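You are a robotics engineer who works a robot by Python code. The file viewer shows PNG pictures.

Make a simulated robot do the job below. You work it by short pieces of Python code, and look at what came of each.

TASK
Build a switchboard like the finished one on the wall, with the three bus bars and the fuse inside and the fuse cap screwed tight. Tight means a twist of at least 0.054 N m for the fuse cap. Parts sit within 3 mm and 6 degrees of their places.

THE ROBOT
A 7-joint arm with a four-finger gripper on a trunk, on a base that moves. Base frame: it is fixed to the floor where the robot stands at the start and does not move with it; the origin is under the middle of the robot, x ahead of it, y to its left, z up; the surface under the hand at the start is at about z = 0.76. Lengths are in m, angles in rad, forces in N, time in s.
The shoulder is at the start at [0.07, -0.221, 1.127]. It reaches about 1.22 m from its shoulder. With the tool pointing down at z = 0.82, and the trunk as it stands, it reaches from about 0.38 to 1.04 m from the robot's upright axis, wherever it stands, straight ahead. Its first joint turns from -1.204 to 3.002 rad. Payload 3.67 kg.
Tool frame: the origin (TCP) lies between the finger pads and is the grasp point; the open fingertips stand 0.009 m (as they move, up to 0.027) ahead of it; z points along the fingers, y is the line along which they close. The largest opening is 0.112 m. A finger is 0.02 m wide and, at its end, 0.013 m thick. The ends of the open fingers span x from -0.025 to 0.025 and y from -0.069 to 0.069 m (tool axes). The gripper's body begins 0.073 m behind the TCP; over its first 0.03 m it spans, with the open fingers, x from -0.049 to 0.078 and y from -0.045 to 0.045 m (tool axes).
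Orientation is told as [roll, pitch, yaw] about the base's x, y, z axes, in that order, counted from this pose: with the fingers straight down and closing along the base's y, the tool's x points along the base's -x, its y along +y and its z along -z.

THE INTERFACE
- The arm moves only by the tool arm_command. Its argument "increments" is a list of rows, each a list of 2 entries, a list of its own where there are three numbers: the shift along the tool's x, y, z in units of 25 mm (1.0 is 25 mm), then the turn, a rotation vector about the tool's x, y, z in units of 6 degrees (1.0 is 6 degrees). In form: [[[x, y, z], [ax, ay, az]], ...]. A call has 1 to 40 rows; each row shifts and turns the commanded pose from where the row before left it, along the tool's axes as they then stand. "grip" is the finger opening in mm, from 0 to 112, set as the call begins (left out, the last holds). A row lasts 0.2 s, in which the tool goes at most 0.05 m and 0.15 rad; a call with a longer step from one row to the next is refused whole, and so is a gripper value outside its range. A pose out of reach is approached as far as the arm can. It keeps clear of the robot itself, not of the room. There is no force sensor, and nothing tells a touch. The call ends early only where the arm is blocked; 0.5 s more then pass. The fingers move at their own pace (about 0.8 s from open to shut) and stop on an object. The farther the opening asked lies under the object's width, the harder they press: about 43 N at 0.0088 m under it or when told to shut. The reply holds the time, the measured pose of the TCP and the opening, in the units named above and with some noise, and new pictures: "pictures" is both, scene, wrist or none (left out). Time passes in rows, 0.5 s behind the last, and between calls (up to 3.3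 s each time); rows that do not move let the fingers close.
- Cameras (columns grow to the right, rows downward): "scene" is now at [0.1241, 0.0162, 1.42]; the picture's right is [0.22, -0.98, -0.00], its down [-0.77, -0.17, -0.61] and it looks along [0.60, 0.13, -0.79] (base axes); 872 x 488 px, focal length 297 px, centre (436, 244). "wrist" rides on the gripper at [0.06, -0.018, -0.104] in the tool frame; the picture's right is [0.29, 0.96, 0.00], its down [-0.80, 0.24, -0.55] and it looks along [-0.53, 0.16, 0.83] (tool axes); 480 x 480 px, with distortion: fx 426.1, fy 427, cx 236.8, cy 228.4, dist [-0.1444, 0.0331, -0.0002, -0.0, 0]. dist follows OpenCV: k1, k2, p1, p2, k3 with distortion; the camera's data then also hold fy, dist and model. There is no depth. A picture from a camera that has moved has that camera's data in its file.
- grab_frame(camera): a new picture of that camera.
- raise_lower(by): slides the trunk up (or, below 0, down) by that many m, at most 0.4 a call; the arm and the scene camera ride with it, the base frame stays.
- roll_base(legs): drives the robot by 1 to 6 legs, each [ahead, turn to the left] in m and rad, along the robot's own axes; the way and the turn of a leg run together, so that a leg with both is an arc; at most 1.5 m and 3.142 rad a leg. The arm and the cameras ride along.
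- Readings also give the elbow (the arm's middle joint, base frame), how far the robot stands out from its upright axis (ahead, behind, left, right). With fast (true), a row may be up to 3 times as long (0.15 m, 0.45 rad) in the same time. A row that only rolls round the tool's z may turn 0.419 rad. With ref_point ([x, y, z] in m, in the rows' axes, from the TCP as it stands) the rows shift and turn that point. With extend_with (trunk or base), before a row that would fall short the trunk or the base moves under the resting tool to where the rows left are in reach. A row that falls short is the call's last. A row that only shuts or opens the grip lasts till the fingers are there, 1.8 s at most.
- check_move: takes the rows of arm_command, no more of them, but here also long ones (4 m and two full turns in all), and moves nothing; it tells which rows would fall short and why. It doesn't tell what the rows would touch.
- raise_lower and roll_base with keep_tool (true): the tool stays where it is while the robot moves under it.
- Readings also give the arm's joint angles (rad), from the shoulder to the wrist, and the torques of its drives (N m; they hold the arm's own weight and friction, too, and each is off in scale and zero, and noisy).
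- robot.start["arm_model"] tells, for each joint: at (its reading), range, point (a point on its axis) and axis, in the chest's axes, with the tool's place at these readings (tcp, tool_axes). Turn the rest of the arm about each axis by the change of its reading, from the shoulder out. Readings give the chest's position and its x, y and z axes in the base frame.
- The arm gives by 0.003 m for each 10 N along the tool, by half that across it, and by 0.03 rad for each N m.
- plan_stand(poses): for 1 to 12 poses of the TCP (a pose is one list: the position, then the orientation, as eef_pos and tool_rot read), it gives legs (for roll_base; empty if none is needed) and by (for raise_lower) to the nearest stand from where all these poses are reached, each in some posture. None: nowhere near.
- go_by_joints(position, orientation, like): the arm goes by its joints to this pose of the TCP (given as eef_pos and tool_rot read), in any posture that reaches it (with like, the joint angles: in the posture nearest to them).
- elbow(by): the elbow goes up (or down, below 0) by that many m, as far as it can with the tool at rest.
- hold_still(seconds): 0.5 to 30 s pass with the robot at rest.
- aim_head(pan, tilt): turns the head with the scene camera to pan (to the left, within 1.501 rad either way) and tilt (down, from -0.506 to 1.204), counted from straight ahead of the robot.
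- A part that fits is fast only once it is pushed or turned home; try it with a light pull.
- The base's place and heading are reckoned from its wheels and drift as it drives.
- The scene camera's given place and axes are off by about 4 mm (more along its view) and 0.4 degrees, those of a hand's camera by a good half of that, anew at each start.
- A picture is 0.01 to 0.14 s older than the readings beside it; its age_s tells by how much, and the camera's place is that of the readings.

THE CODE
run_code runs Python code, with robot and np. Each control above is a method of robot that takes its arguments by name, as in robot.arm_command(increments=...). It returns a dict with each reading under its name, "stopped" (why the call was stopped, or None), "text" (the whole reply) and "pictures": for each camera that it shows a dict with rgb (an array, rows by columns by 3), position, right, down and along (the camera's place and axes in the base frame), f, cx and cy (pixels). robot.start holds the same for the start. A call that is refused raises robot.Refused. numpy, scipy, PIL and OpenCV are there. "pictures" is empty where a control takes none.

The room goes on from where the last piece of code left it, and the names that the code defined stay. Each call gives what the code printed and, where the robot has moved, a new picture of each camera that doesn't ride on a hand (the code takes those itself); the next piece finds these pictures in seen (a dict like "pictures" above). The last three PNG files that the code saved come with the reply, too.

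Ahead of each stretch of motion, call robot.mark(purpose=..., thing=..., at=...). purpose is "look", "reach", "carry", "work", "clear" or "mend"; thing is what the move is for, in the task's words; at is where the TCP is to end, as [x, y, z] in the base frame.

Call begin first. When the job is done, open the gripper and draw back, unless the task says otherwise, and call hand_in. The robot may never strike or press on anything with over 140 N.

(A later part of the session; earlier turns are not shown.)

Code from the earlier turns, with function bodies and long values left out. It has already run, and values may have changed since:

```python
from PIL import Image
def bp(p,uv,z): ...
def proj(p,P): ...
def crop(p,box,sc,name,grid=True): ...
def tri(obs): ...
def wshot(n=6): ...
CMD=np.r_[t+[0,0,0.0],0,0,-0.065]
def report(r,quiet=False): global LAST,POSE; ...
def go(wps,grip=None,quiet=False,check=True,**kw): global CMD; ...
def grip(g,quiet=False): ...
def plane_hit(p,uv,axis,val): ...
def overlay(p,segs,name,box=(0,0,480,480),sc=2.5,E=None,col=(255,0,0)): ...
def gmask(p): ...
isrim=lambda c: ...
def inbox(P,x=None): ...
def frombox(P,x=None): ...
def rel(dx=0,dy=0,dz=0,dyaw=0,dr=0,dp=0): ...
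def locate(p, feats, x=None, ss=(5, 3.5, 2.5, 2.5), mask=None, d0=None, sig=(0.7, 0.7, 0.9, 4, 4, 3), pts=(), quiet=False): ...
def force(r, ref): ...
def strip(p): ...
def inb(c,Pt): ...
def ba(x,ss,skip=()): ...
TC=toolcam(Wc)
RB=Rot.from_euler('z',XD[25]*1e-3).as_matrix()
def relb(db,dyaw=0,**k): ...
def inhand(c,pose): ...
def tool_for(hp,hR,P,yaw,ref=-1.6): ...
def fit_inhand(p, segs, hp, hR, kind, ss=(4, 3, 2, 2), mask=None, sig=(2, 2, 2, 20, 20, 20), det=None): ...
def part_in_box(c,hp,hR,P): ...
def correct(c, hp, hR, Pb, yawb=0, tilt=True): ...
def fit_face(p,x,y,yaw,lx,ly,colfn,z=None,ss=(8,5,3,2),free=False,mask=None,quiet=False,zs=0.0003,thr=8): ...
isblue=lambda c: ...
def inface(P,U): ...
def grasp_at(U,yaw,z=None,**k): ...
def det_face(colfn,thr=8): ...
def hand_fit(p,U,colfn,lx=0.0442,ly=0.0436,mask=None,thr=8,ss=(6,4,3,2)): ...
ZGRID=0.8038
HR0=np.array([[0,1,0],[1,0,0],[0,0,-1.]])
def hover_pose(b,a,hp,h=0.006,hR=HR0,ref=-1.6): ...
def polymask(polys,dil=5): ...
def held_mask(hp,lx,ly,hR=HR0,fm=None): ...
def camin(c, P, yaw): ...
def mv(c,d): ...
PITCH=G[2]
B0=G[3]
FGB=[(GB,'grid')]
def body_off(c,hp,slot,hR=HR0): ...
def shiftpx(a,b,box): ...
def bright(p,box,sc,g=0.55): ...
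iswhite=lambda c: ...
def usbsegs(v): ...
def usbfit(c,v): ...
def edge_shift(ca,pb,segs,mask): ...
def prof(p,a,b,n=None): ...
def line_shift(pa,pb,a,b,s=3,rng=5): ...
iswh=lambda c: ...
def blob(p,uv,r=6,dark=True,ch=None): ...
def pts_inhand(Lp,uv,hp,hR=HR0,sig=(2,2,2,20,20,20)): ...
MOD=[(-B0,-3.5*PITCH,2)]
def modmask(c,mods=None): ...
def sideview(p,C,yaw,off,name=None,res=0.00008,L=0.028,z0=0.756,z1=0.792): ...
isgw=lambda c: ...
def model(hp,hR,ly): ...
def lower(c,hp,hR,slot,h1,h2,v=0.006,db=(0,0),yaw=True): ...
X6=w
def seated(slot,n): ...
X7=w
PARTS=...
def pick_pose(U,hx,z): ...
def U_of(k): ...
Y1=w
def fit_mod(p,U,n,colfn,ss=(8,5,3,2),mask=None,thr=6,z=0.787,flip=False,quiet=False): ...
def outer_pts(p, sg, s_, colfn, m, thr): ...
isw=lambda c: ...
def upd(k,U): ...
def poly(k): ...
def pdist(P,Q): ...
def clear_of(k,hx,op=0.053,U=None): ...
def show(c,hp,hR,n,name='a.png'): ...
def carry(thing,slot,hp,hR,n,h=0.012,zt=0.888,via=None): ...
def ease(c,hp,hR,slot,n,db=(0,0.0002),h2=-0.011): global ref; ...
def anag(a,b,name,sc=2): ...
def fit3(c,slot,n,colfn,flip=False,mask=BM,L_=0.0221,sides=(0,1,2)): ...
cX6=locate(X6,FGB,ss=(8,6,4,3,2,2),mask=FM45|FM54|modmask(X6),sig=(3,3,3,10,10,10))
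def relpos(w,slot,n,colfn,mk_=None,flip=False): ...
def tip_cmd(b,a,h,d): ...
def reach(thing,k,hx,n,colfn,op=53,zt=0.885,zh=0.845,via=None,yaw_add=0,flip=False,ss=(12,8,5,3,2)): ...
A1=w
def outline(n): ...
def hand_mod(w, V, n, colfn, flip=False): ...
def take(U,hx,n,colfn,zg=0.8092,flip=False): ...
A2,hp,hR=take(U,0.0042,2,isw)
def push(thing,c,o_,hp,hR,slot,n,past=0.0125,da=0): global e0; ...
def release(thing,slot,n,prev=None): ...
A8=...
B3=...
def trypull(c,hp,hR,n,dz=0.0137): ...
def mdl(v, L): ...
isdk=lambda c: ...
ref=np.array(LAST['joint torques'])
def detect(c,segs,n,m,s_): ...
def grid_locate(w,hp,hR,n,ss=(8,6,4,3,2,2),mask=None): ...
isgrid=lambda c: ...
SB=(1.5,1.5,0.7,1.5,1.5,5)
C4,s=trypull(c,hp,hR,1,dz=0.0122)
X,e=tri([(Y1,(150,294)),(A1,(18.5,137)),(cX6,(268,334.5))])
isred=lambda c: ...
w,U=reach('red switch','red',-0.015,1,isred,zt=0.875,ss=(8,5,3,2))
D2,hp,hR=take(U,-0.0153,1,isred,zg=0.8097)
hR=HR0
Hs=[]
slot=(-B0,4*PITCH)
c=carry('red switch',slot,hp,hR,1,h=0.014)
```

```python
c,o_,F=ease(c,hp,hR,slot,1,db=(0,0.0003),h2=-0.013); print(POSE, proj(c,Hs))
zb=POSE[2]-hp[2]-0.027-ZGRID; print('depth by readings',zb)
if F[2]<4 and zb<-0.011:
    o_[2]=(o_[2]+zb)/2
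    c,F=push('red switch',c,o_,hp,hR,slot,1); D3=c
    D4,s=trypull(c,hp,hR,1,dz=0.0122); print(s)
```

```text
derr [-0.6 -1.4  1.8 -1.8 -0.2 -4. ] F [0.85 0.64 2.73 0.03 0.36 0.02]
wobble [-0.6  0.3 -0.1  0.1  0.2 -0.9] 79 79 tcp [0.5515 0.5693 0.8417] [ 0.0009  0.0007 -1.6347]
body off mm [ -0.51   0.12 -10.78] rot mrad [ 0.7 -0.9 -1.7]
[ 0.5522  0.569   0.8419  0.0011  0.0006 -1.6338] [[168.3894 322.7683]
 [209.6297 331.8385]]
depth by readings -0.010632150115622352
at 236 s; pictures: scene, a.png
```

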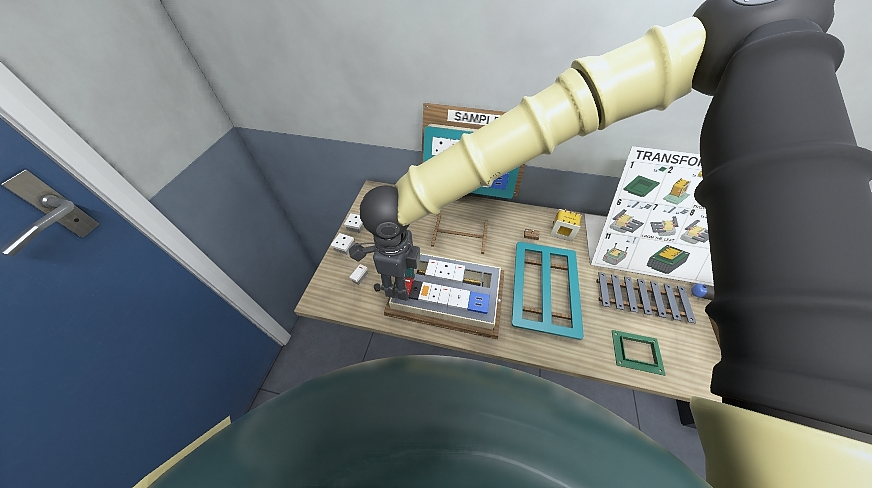

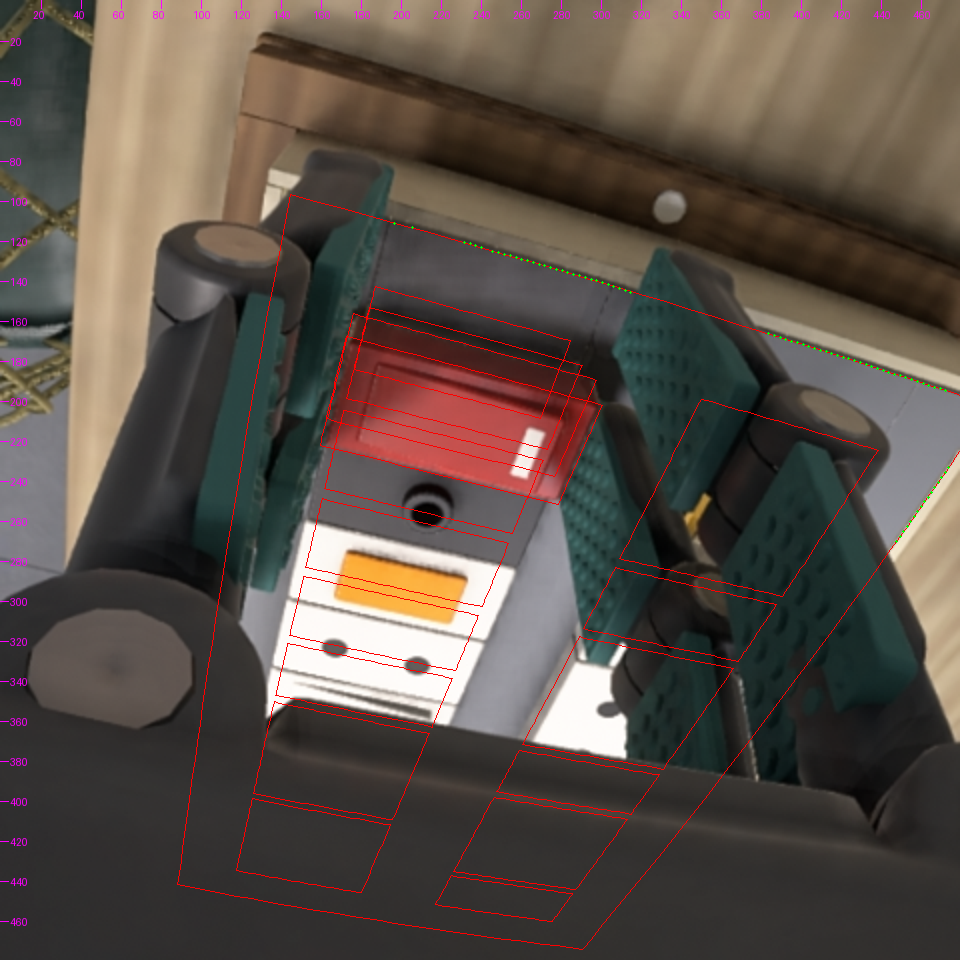

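```python
robot.mark(purpose='mend',thing='red switch',at=list(POSE[:3]+[0,0.002,-0.007]))
r=grip(51,quiet=True)
r=go([relb([-0.0003,0.002,0.0]),relb([-0.0003,0.002,-0.0047])],v=0.008,blend=0.002,quiet=True); print(force(r,ref),POSE)
w=wshot(6); D3=w
def land(w,mask):
    c=locate(w,FGB,ss=(6,4,3),mask=mask,sig=SB,quiet=True); uv=proj(c,Hs); uv2=[blob(c,x,9) for x in uv]
    c=locate(w,FGB,ss=(4,3,2),mask=mask,sig=SB,d0=c['d'],pts=list(zip(Hs,uv2))*4); return c
c=land(w,gmask(w)|modmask(w,MOD+[(slot[0],slot[1],1)])); print((inb(c,[0,0,0.0288])-[slot[0],slot[1],ZGRID])*1e3)
overlay(c,seated(slot,1),'a.png',sc=2)
```

```text
[ 1.3   0.47  0.93 -0.13  0.29 -0.04] [ 0.5514  0.5724  0.8364 -0.0001  0.0007 -1.634 ]
wobble [ 0.6 -1.2 -1.5  0.2 -0.3 -0.5] [('grid', 69, 0.05)] tcp [0.552  0.5712 0.8348] [ 0.0002  0.0009 -1.6346]
[ 0.051  16.1218  2.214 ]
at 237 s; pictures: scene, a.png
```

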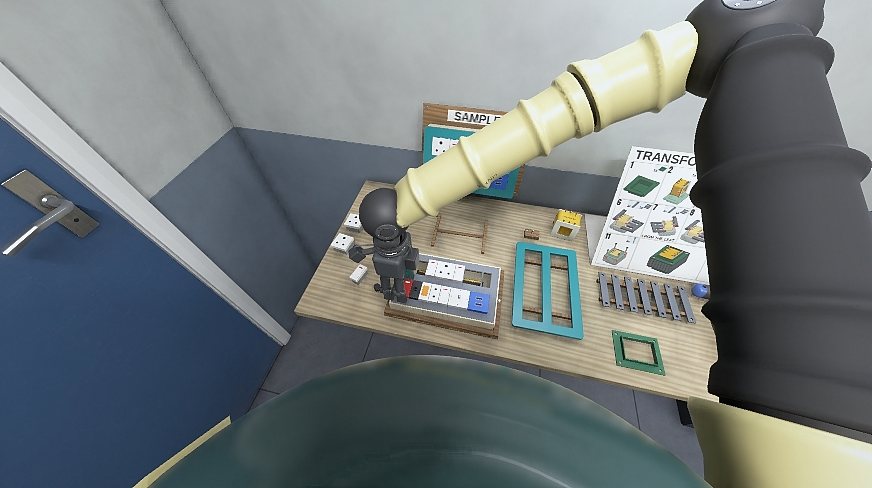

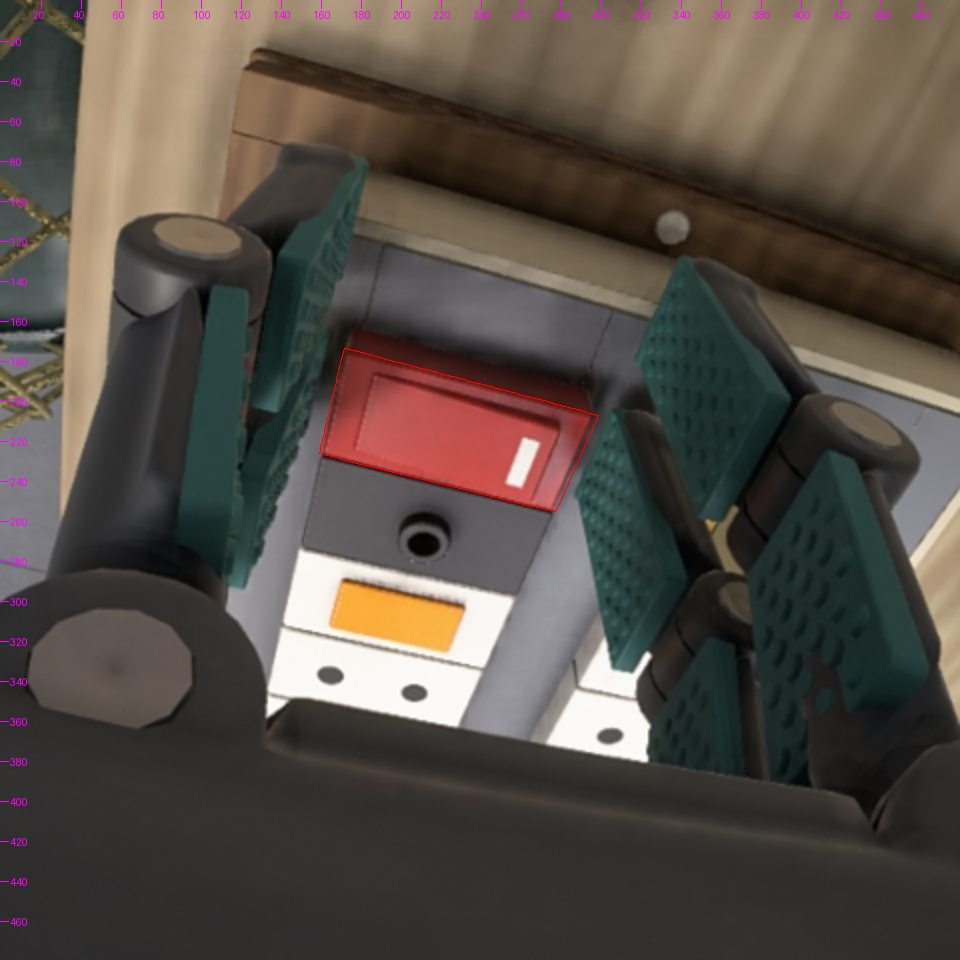

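```python
robot.mark(purpose='work',thing='red switch',at=list(POSE[:3]))
hp=np.array([-0.0161,0,0.0218]); r=grip(0,quiet=True); e0=POSE-CMD
r=go(rel(dz=-0.0122),v=0.009,quiet=True); print('derr',((POSE-CMD-e0)*1e3).round(1),'F',force(r,ref),POSE)
w=wshot(6); c=land(w,held_mask(hp,0.045,PITCH)|modmask(w)); print('tips',(inb(c,[0,0,0.0288])[2]-ZGRID)*1e3); D4=c
D5,s=trypull(c,hp,hR,1,dz=0.0124); print(s)
```

```text
derr [ 0.1 -0.6 11.6  1.4 -5.9 -0.2] F [ 2.   -3.91 34.36  0.17  0.15 -0.02] [ 0.5515  0.5717  0.8359  0.0014 -0.0043 -1.6331]
wobble [ 0.7 -0.2 -1.2  0.1 -0.1 -1.3] [('grid', 74, 0.06)] tcp [0.5522 0.5716 0.8346] [ 0.0016 -0.0042 -1.6344]
tips 2.049150827859947
err [ 1.8  1.3  1.4  0.4  1.  -1.2] F [ 1.13 -0.64  0.6   0.13  0.06 -0.04] [ 0.5522  0.5726  0.8361  0.0004  0.001  -1.6342]
{1: 0.43, 2: -0.26}
0.345
at 239 s; pictures: scene, b.png
```

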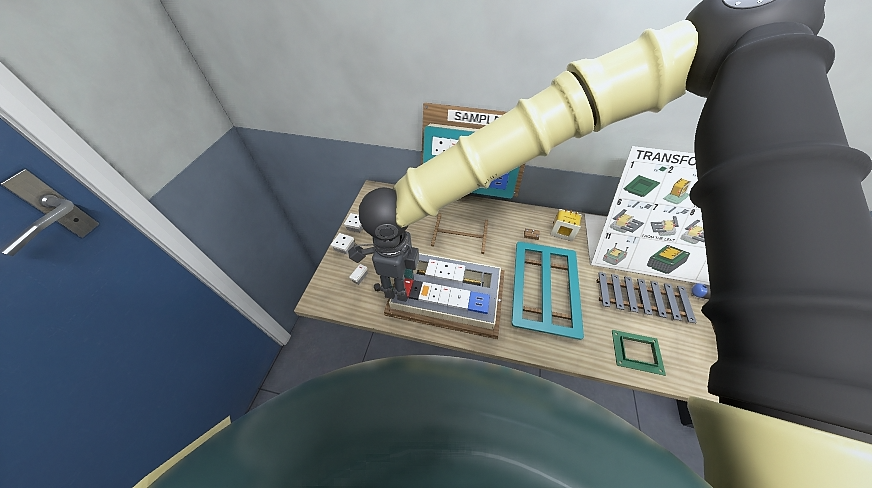

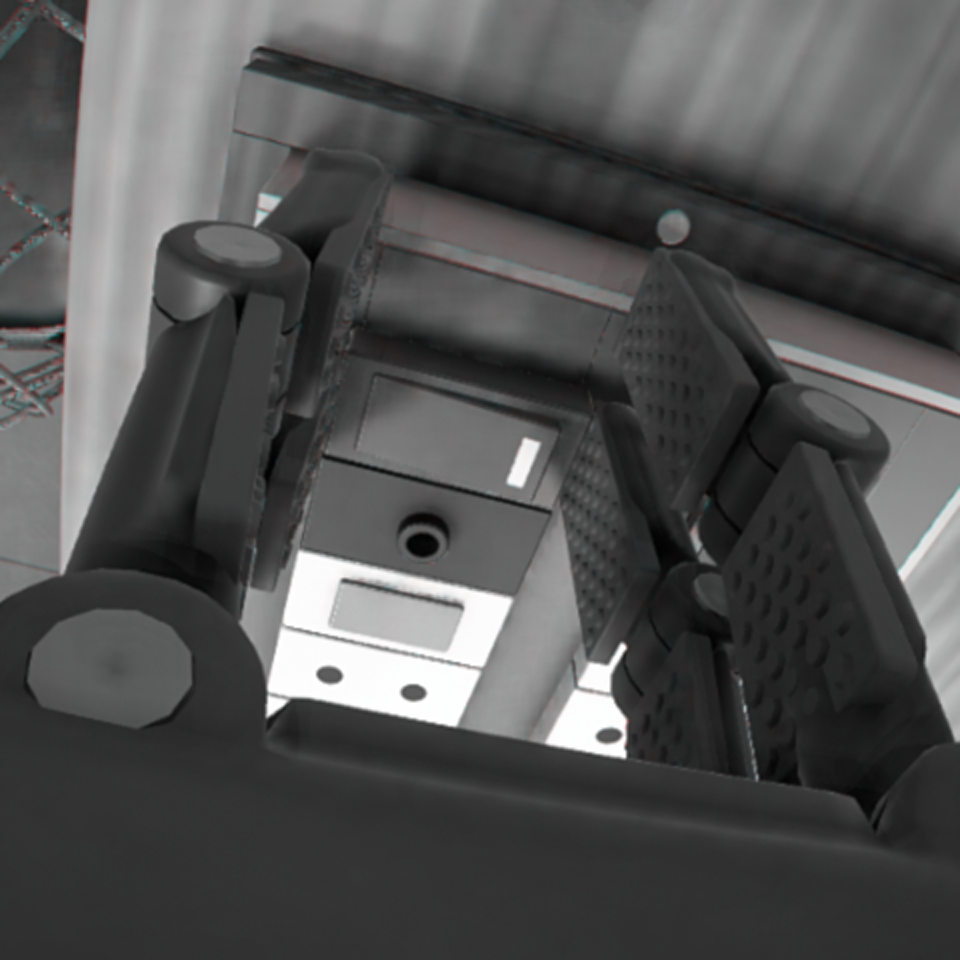

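```python
D6,s=trypull(D4,hp,hR,1,dz=0.0014); print(s)
for p_ in (D4,D5,D6): print([blob(p_,x,9).round(2).tolist() for x in [(164,337),(206.5,346),(211,270.5)]])
```

```text
err [ 1.3  1.2  1.1  0.8  3.5 -0.9] F [ 1.11  0.8  -1.74 -0.22  0.25 -0.05] [ 0.5517  0.5725  0.8372  0.0008  0.0035 -1.6339]
{1: 0.85, 2: -0.36}
0.605
[[164.32, 337.05], [206.28, 345.85], [210.77, 271.98]]
[[164.33, 337.06], [206.3, 345.87], [210.76, 271.96]]
[[164.33, 336.81], [206.25, 345.66], [210.73, 271.93]]
at 240 s; pictures: scene, b.png
```

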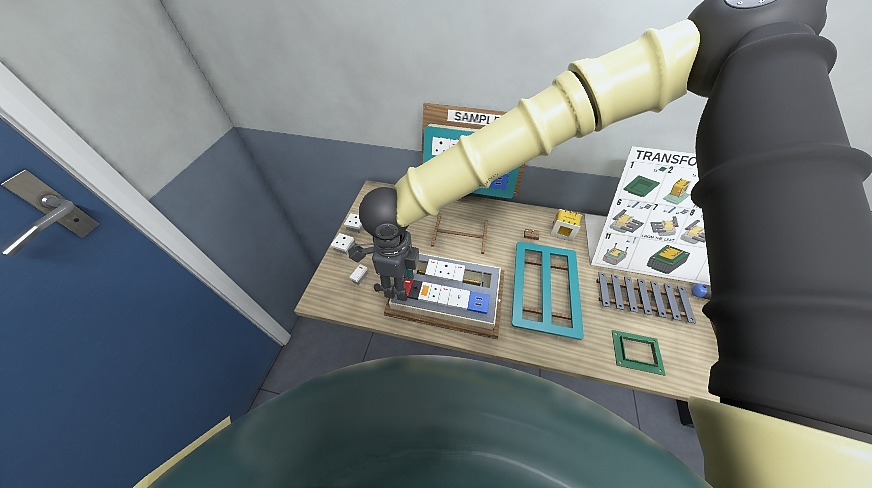

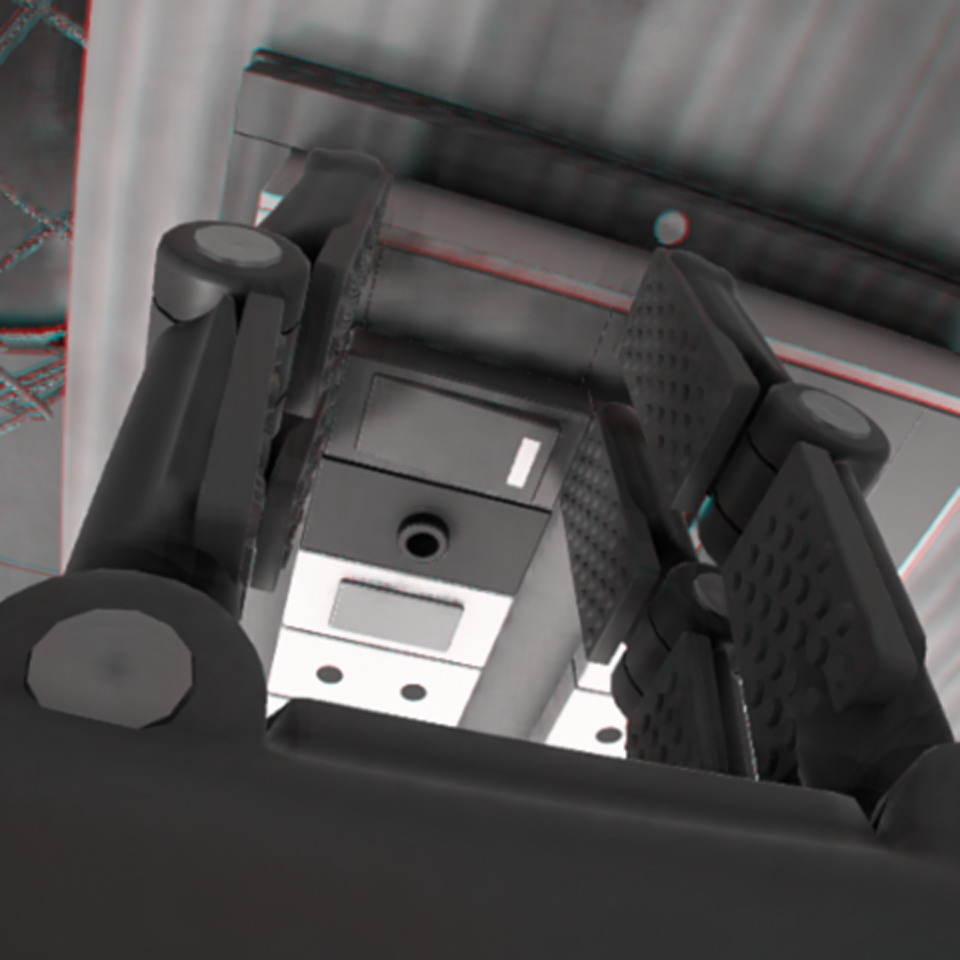

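```python
MOD.append((slot[0],slot[1],1))
robot.mark(purpose='mend',thing='grid frame',at=list(POSE[:3]+[0,-0.008,-0.005]))
r=grip(52,quiet=True); ref=np.array(LAST['joint torques'])
r=go([relb([0,-0.009,-0.001]),relb([0,-0.009,-0.0175])],v=0.009,blend=0.003,quiet=True); print('F',force(r,ref),POSE,POSE-CMD)
w=wshot(6); D7=w; crop(w,(0,0,480,480),2,'a.png')
```

```text
F [-0.08 -0.06 33.19  0.01  0.19 -0.  ] [ 0.5517  0.564   0.8316  0.0018  0.003  -1.6314] [0.0019 0.0017 0.0129 0.0018 0.003  0.0016]
at 242 s; pictures: scene, a.png
```

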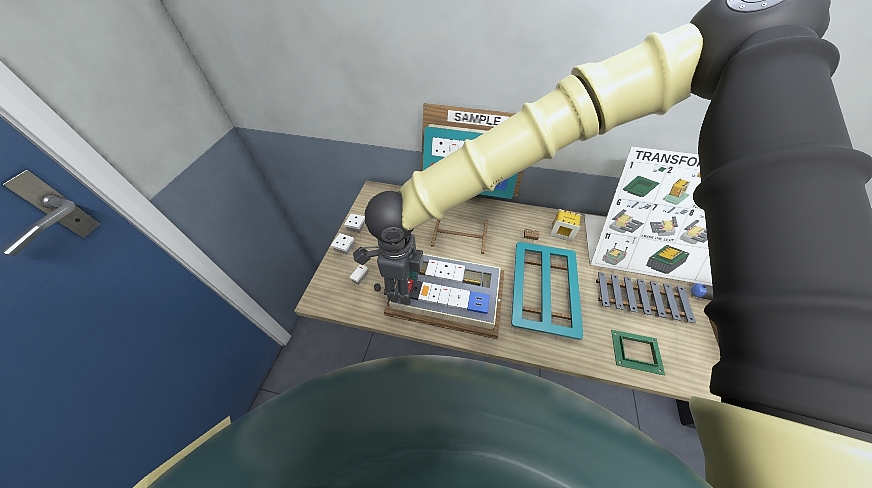

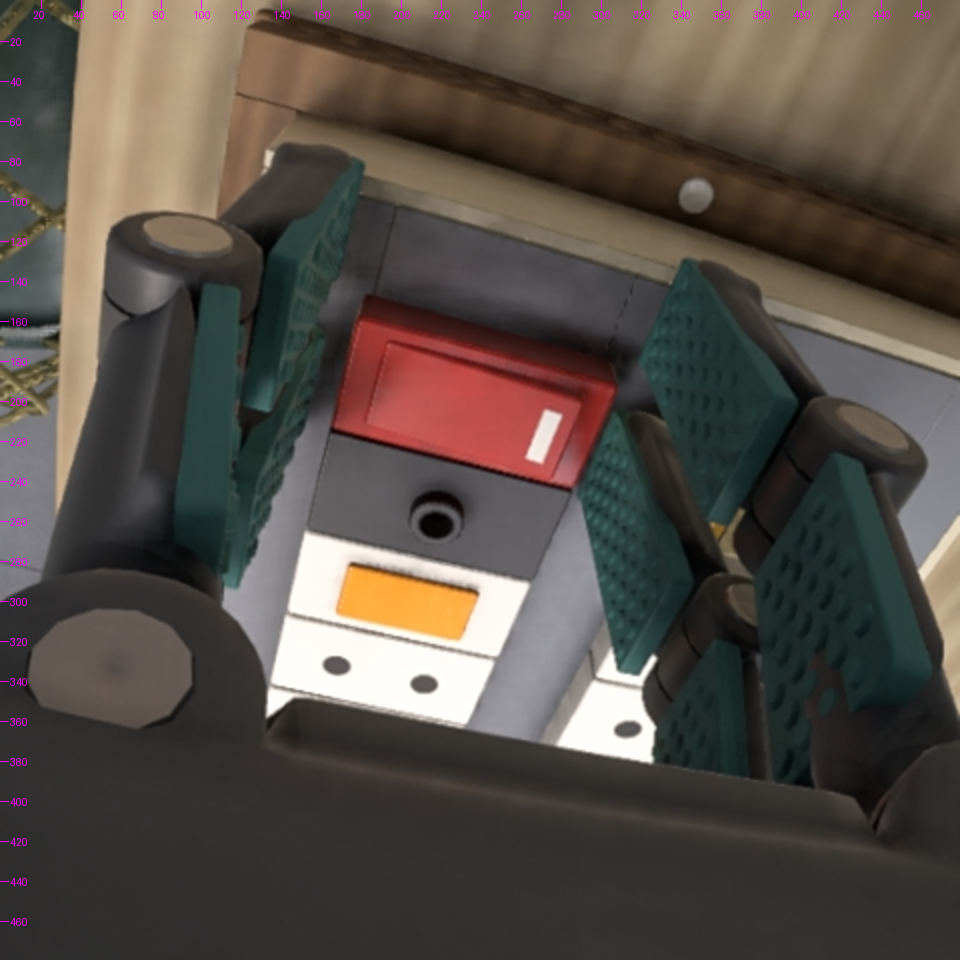

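```python
w,U=reach('socket','B',0.0045,2,isw,op=52,zt=0.88); E1=w
```

```text
err [1.8 1.5 3.2 1.4 4.2 0.9] [1.847, -0.223, 1.197, 1.548, 1.874, 1.155, 0.213]
mod [ 677.1  763.1 -214.1] [38 39 40] [-0.0, -0.42, -1.02]
clearances {(1, 'A'): 9.9}
at 245 s; pictures: scene, a.png
```

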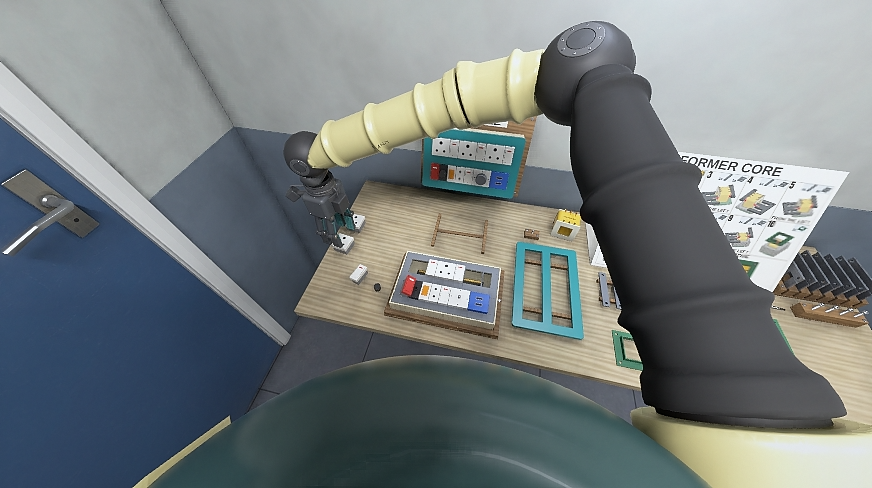

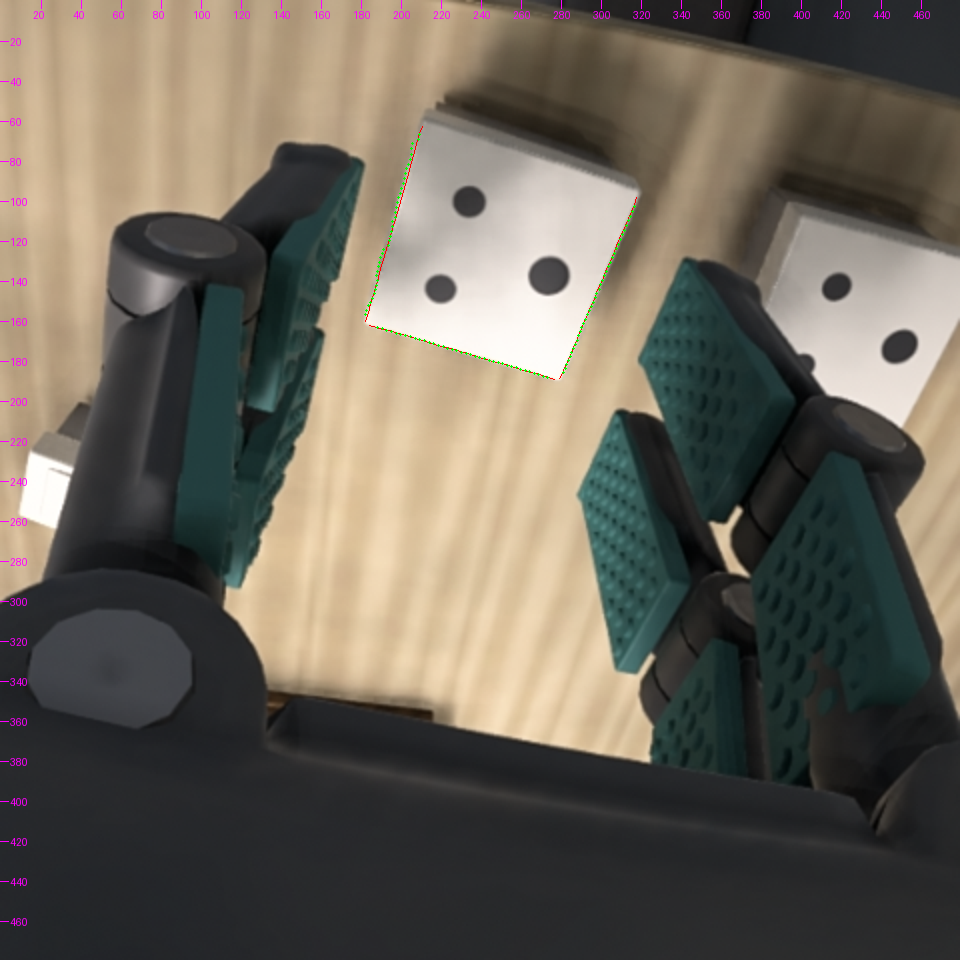

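```python
E2,hp,hR=take(U,0.0055,2,isw,zg=0.8097); hR=HR0; PARTS.pop('B')
slot=(B0,-2.5*PITCH); c=carry('socket',slot,hp,hR,2,h=0.014)
```

```text
mod [ 677.3  764.7 -212. ] [47 47 13] [-0.01, 0.13, 1.36]
open 0.0446 pose [ 0.6762  0.7586  0.81   -0.0001  0.004  -1.785 ] hp [ 5.45  0.12 23.01] [-0.62  0.3   1.03] rot [-4.  -0.1  2.2]
err [ 1.   0.9  0.6  1.1  1.4 -8.7] open 0.0446
wobble [ 1.  -1.4  0.2  0.4  2.4 11.1] 99 93 tcp [0.6071 0.3994 0.8673] [-0.0013  0.0016 -1.6306]
body off mm [-0.28 -0.2  13.45] rot mrad [1.6 1.3 2.4]
at 250 s; pictures: scene, b.png, a.png
```

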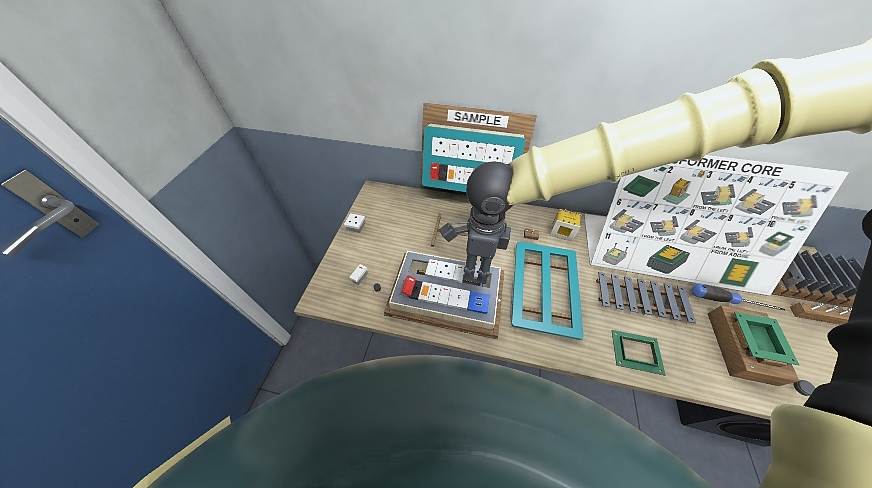

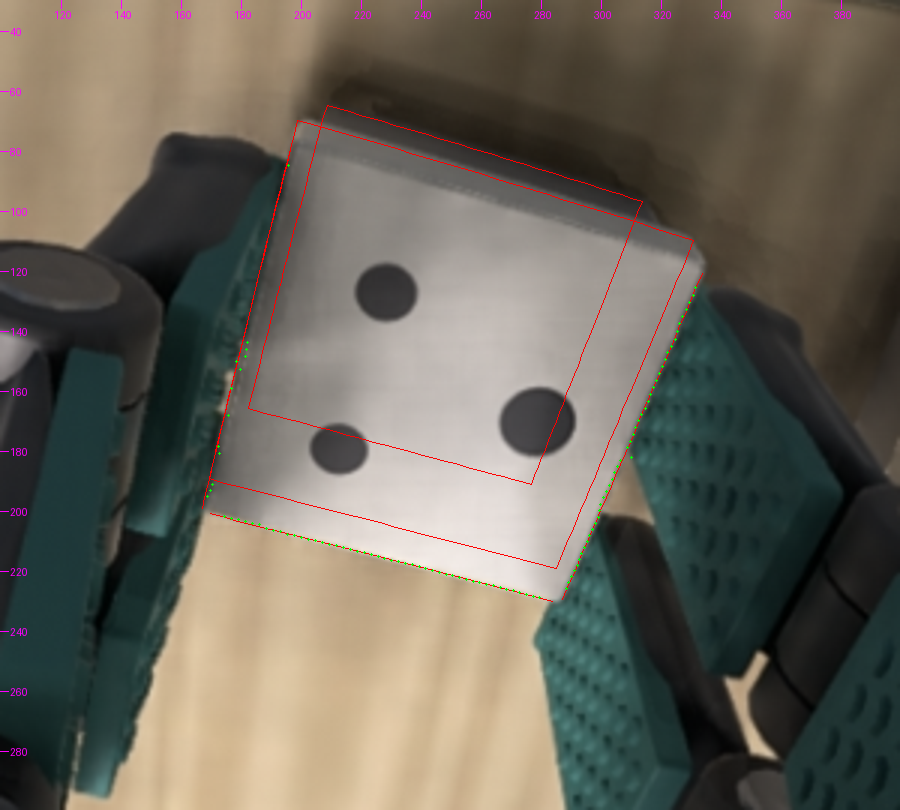

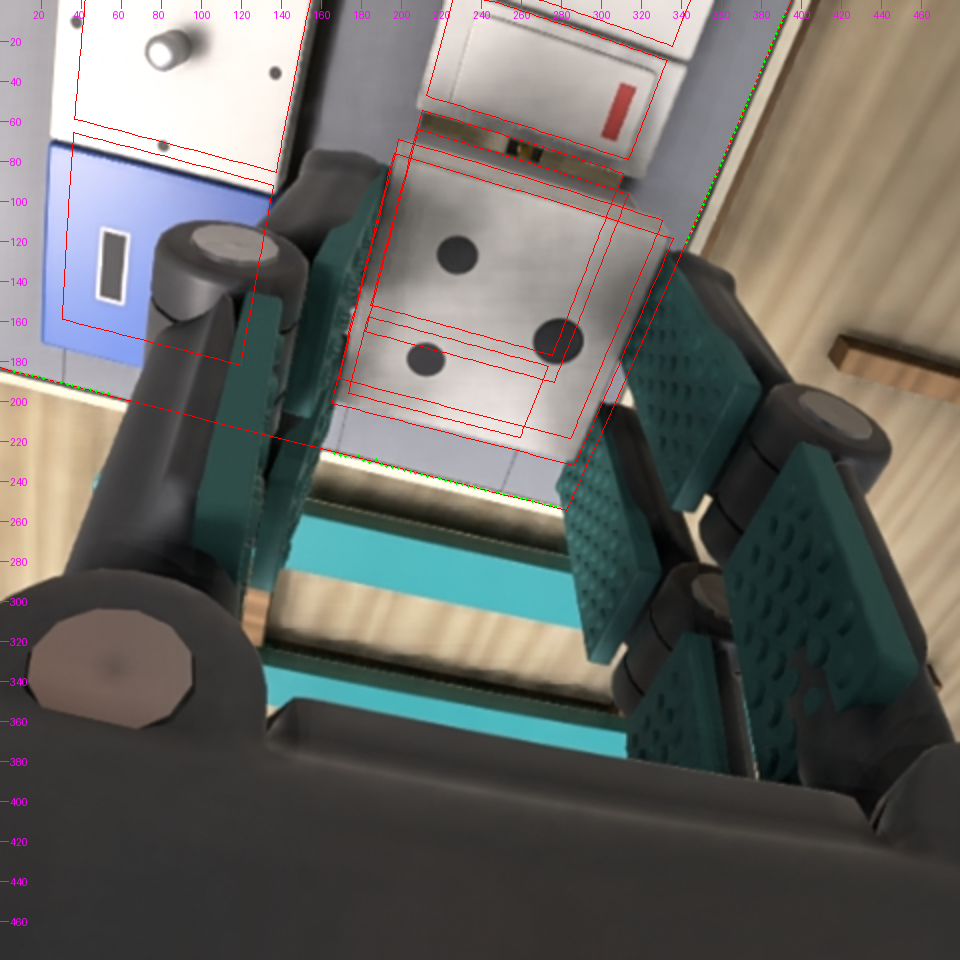

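```python
hA=np.array([blob(A2,x,r_) for x,r_ in [((226.5,133),14),((211,185),13),((277,176),16)]]); hpA=np.array([4.05,-0.18,21.5])*1e-3
LS=(plane_hit(TC,hA,2,hpA[2])-hpA)@HR0; print(LS*1e3)
def sock_hand(w,hp):
    uv=np.array([blob(w,x,r_) for x,r_ in zip(proj(TC,LS@HR0.T+hp),(14,13,16))]); return pts_inhand(LS,uv,hp,sig=(2,2,2,3,3,8))
hp2,_=sock_hand(c,hp); print(hp*1e3,hp2*1e3)
cR=grid_locate(A8['raw'],hp,HR0,1,mask=held_mask(np.array([15.68,0.01,21.39])*1e-3,0.045,PITCH)|modmask(A8))
RD=np.array([bp(cR,blob(cR,x,5),ZGRID+0.0094) for x in [(47.5,57),(39.5,166)]]); print(inbox(RD)*1e3)
RDs=np.array([RD[1],RD.mean(0)+RB@[0.0185,0,0]]); uv=proj(c,RDs); print(uv,[blob(c,x,5) for x in uv])
```

```text
[[-8.8108  9.6678  0.    ]
 [-8.7625 -9.5459  0.    ]
 [11.4203  0.0742  0.    ]]
d [ 0.4  -0.34 -0.52 -0.13 -0.09  3.05] res [ 0.04  0.04 -0.05 -0.02  0.   -0.02]
[ 5.4482  0.1156 23.0143] [ 5.8517 -0.2207 22.4914]
wobble [-0.8 -3.5 -0.3  8.8 -0.5  4.9] 271 253 tcp [0.6084 0.4223 0.8348] [ 0.0035  0.024  -1.6332]
[[-33.9019 -16.4198 813.2   ]
 [-33.4987 -53.0746 813.2   ]]
[[ 78.7439  73.2101]
 [135.033   37.1726]] [array([81.2087, 72.4858]), array([137.2597,  36.1074])]
at 250 s; pictures: none, as the robot has not moved
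```

```python
hp=hp2; body_off(c,hp,slot)
c,o_,F=ease(c,hp,hR,slot,2,db=(0,-0.0001),h2=-0.012); zb=POSE[2]-hp[2]-0.027-ZGRID; print('depth by readings',zb)
if F[2]<4 and zb<-0.0095:
    o_[2]=(o_[2]+zb)/2
    c,F=push('socket',c,o_,hp,hR,slot,2,past=0.008); E3=c
```

```text
body off mm [-0.62  0.2  13.98] rot mrad [1.6 1.3 2.4]
derr [ 0.8 -0.4  1.9  0.6 -1.4  2.6] F [ 0.31 -0.74 -0.9  -0.05  0.05 -0.09]
wobble [ 0.3 -3.8 -1.9  9.3  3.7  6.7] 140 137 tcp [0.6075 0.3983 0.841 ] [-0.0027  0.0089 -1.6325]
body off mm [ -0.22  -0.56 -12.24] rot mrad [8.9 2.7 0.6]
depth by readings -0.010358308810207606
derr [-0.4  0.7  7.4 -2.2  5.6  0.3] F [ 0.86 -6.64 24.31  0.12  0.2  -0.05] [ 0.6077  0.4007  0.8359 -0.0005  0.0056 -1.6388]
wobble [ 0.7 -4.4 -0.9  6.3  2.7  6.1] 143 138 tcp [0.6078 0.3977 0.8349] [-0.0036  0.0116 -1.6328]
body off mm [  0.1   -0.94 -18.28] rot mrad [11.6  3.6  0.3]
tips 2.34
at 252 s; pictures: scene, a.png
```

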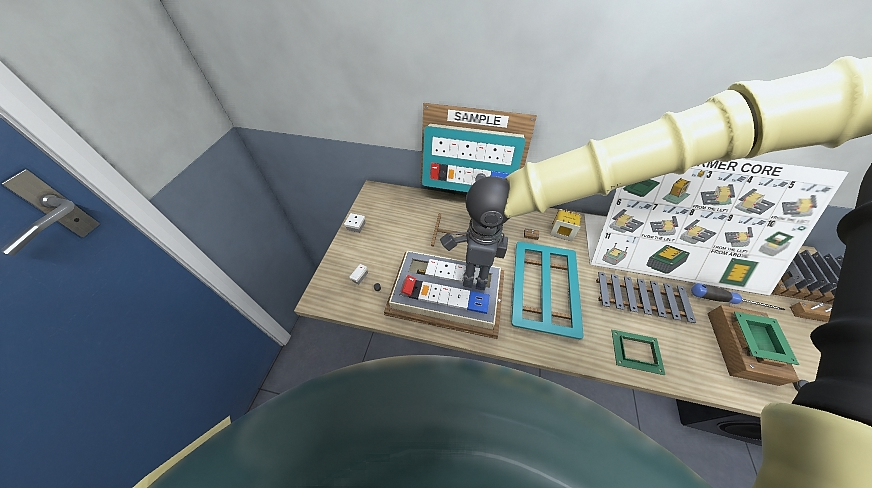

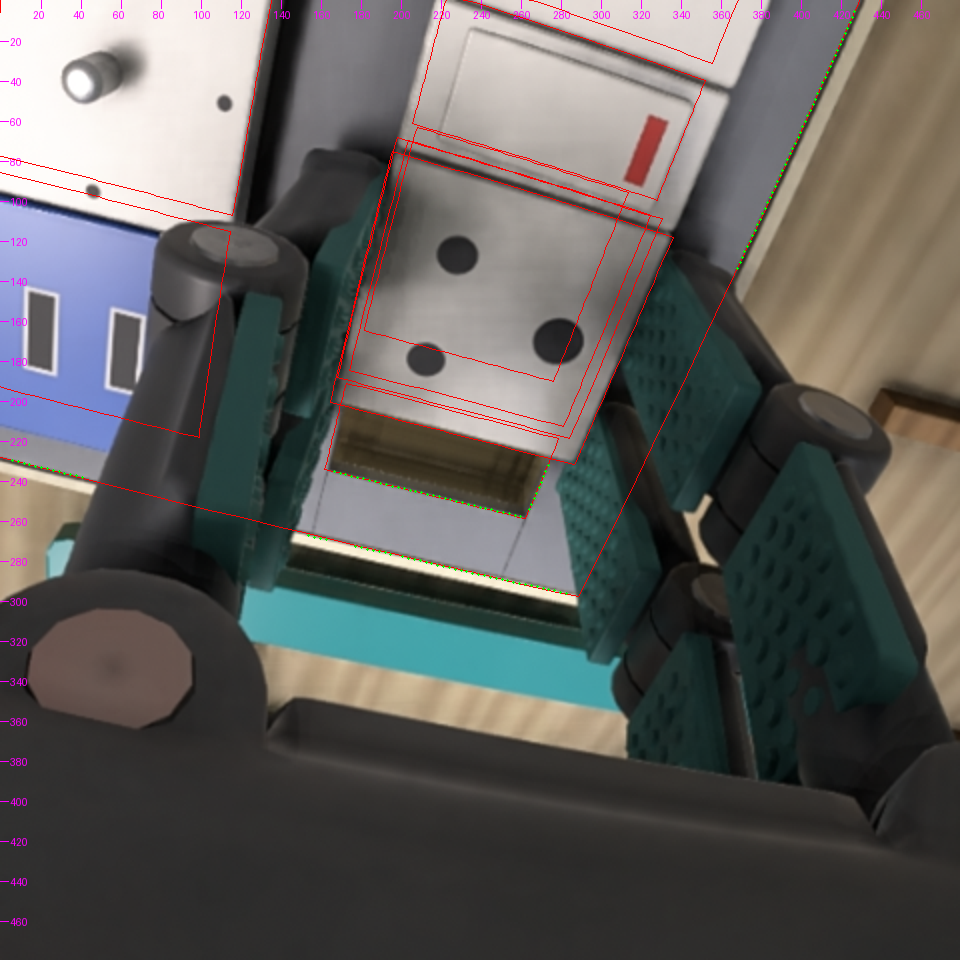

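```python
E4,s=trypull(c,hp,hR,2,dz=0.0095); print(s)
for p_ in (E3,E4): print([blob(p_,x,6).round(2).tolist() for x in [(111,51),(45.5,95)]])
```

```text
err [ 1.7  1.6  0.5 -1.1  5.  -2.4] F [ 1.7  -2.16 -3.55  0.26  0.16 -0.22] [ 0.6079  0.401   0.836  -0.0011  0.005  -1.6354]
{0: 0.11, 1: -0.12, 25: -0.08, 26: 0.0}
0.095
[[111.86, 51.24], [46.06, 95.25]]
[[111.96, 51.02], [46.17, 94.93]]
at 253 s; pictures: scene, b.png
```

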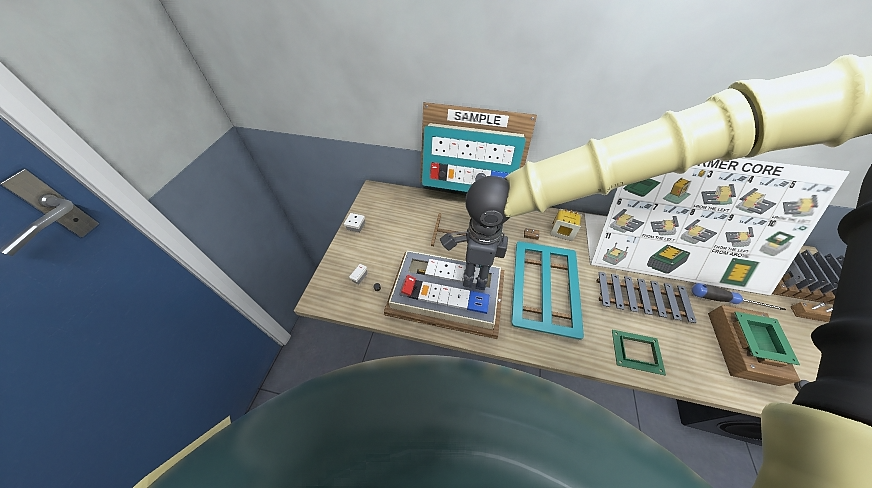

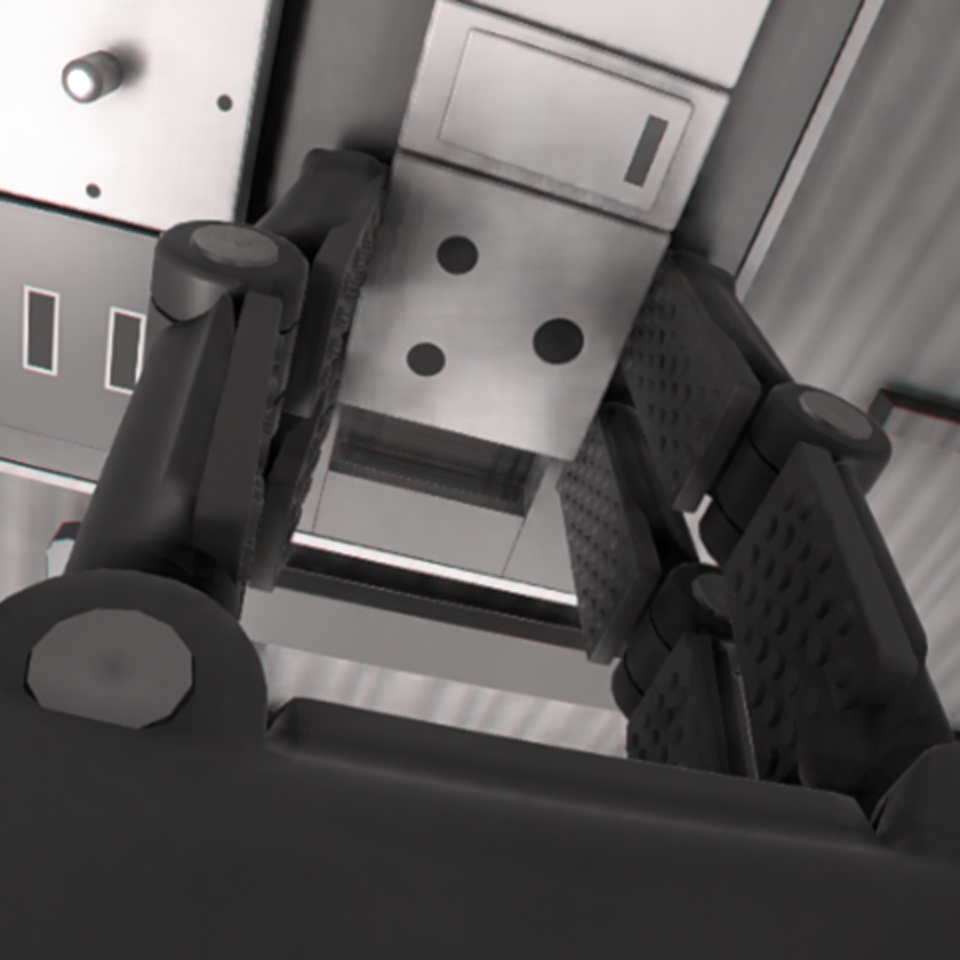

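```python
E5=release('socket',slot,2,E4)
w,U=reach('switch','s2',0.016,1,isw,op=53,zt=0.88); F1=w
```

```text
hand sprang by [-0.53  0.64  2.38] reading 1.5
err [ 3.4  0.7  2.1 -3.   3.1 -5.3] [1.922, -0.101, 1.176, 1.894, 1.801, 1.066, 0.571]
mod [ 589.7  688.3 -333.2] [41 19 20] [0.02, -0.15, -0.08]
clearances {}
at 256 s; pictures: scene, a.png
```

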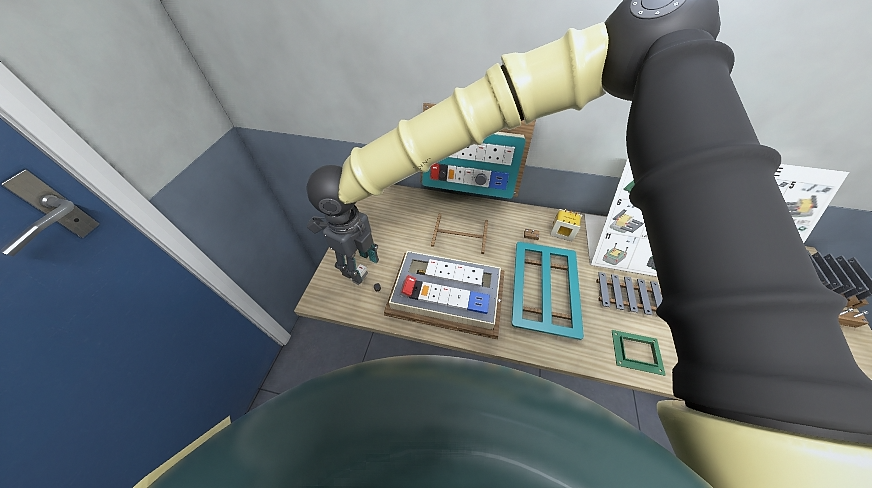

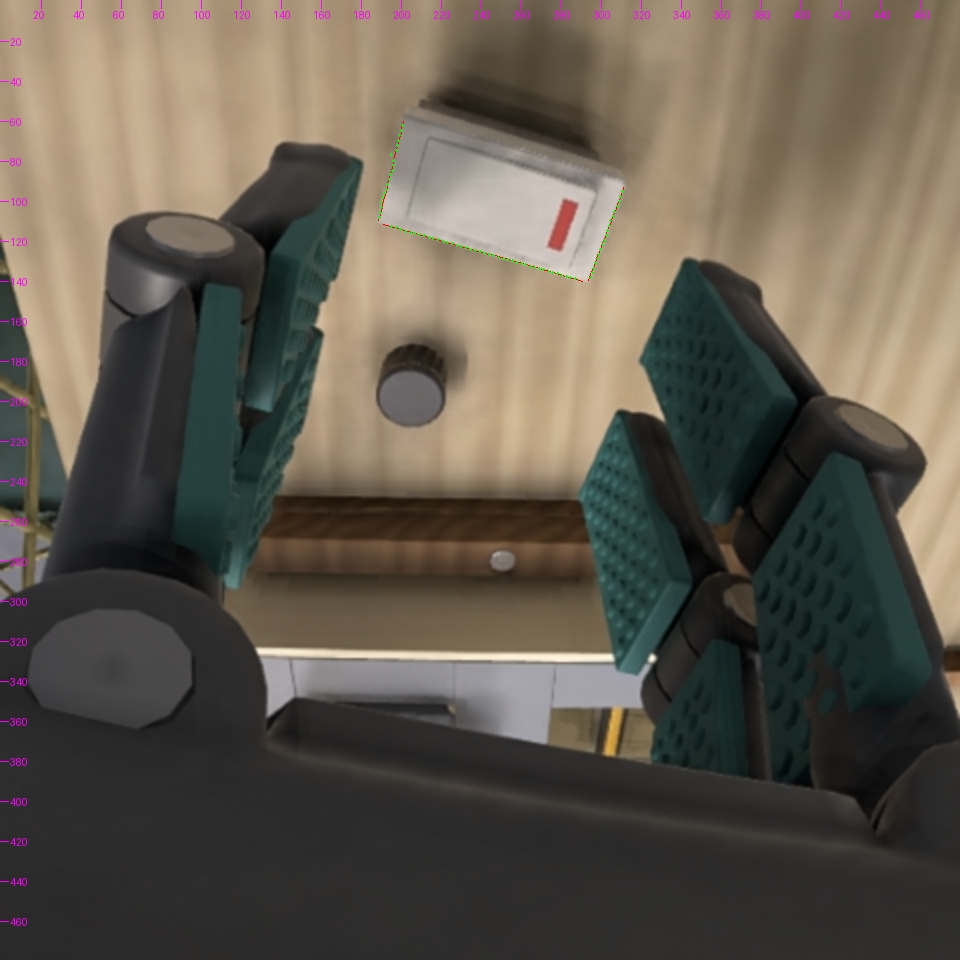

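```python
F2,hp,hR=take(U,0.0165,1,isw,zg=0.8095); hR=HR0; PARTS.pop('s2')
slot=(B0,-4*PITCH); c=carry('switch',slot,hp,hR,1,h=0.012)
LB=frombox(LS+[B0,-2.5*PITCH,ZGRID+0.0092]); uv=proj(c,LB); print(uv)
for x,r_ in zip(uv,(13,12,15)):
    if x.min()>r_+2: print(inbox(bp(c,blob(c,x,r_),ZGRID+0.0092))*1e3)
print(inbox(LB)*1e3)
```

```text
mod [ 589.6  690.4 -329.7] [51 24 24] [-0.01, 0.14, 0.22]
open 0.0443 pose [ 0.5839  0.6736  0.8097 -0.0033  0.0058 -1.8992] hp [17.54  0.08 22.  ] [-0.08  0.03  0.21] rot [-5.8 -3.3 -1.3]
err [ 1.8  0.8  1.1  3.9  0.5 -3.2] open 0.0443
wobble [-1.4 -1.4  0.  -0.3  0.3  0. ] 69 69 tcp [0.6031 0.3533 0.8646] [ 0.0037  0.0001 -1.6362]
body off mm [-1.16 -0.72 11.77] rot mrad [ 0.1 -3.7 -3.2]
[[273.2082 -29.5249]
 [255.6451  28.0224]
 [320.0678  18.5956]]
[ 23.7741 -65.7385 813.    ]
[ 43.9357 -56.0478 813.    ]
[[ 24.1931 -46.5822 813.    ]
 [ 24.2413 -65.7959 813.    ]
 [ 44.4242 -56.1758 813.    ]]
at 261 s; pictures: scene, b.png, a.png
```

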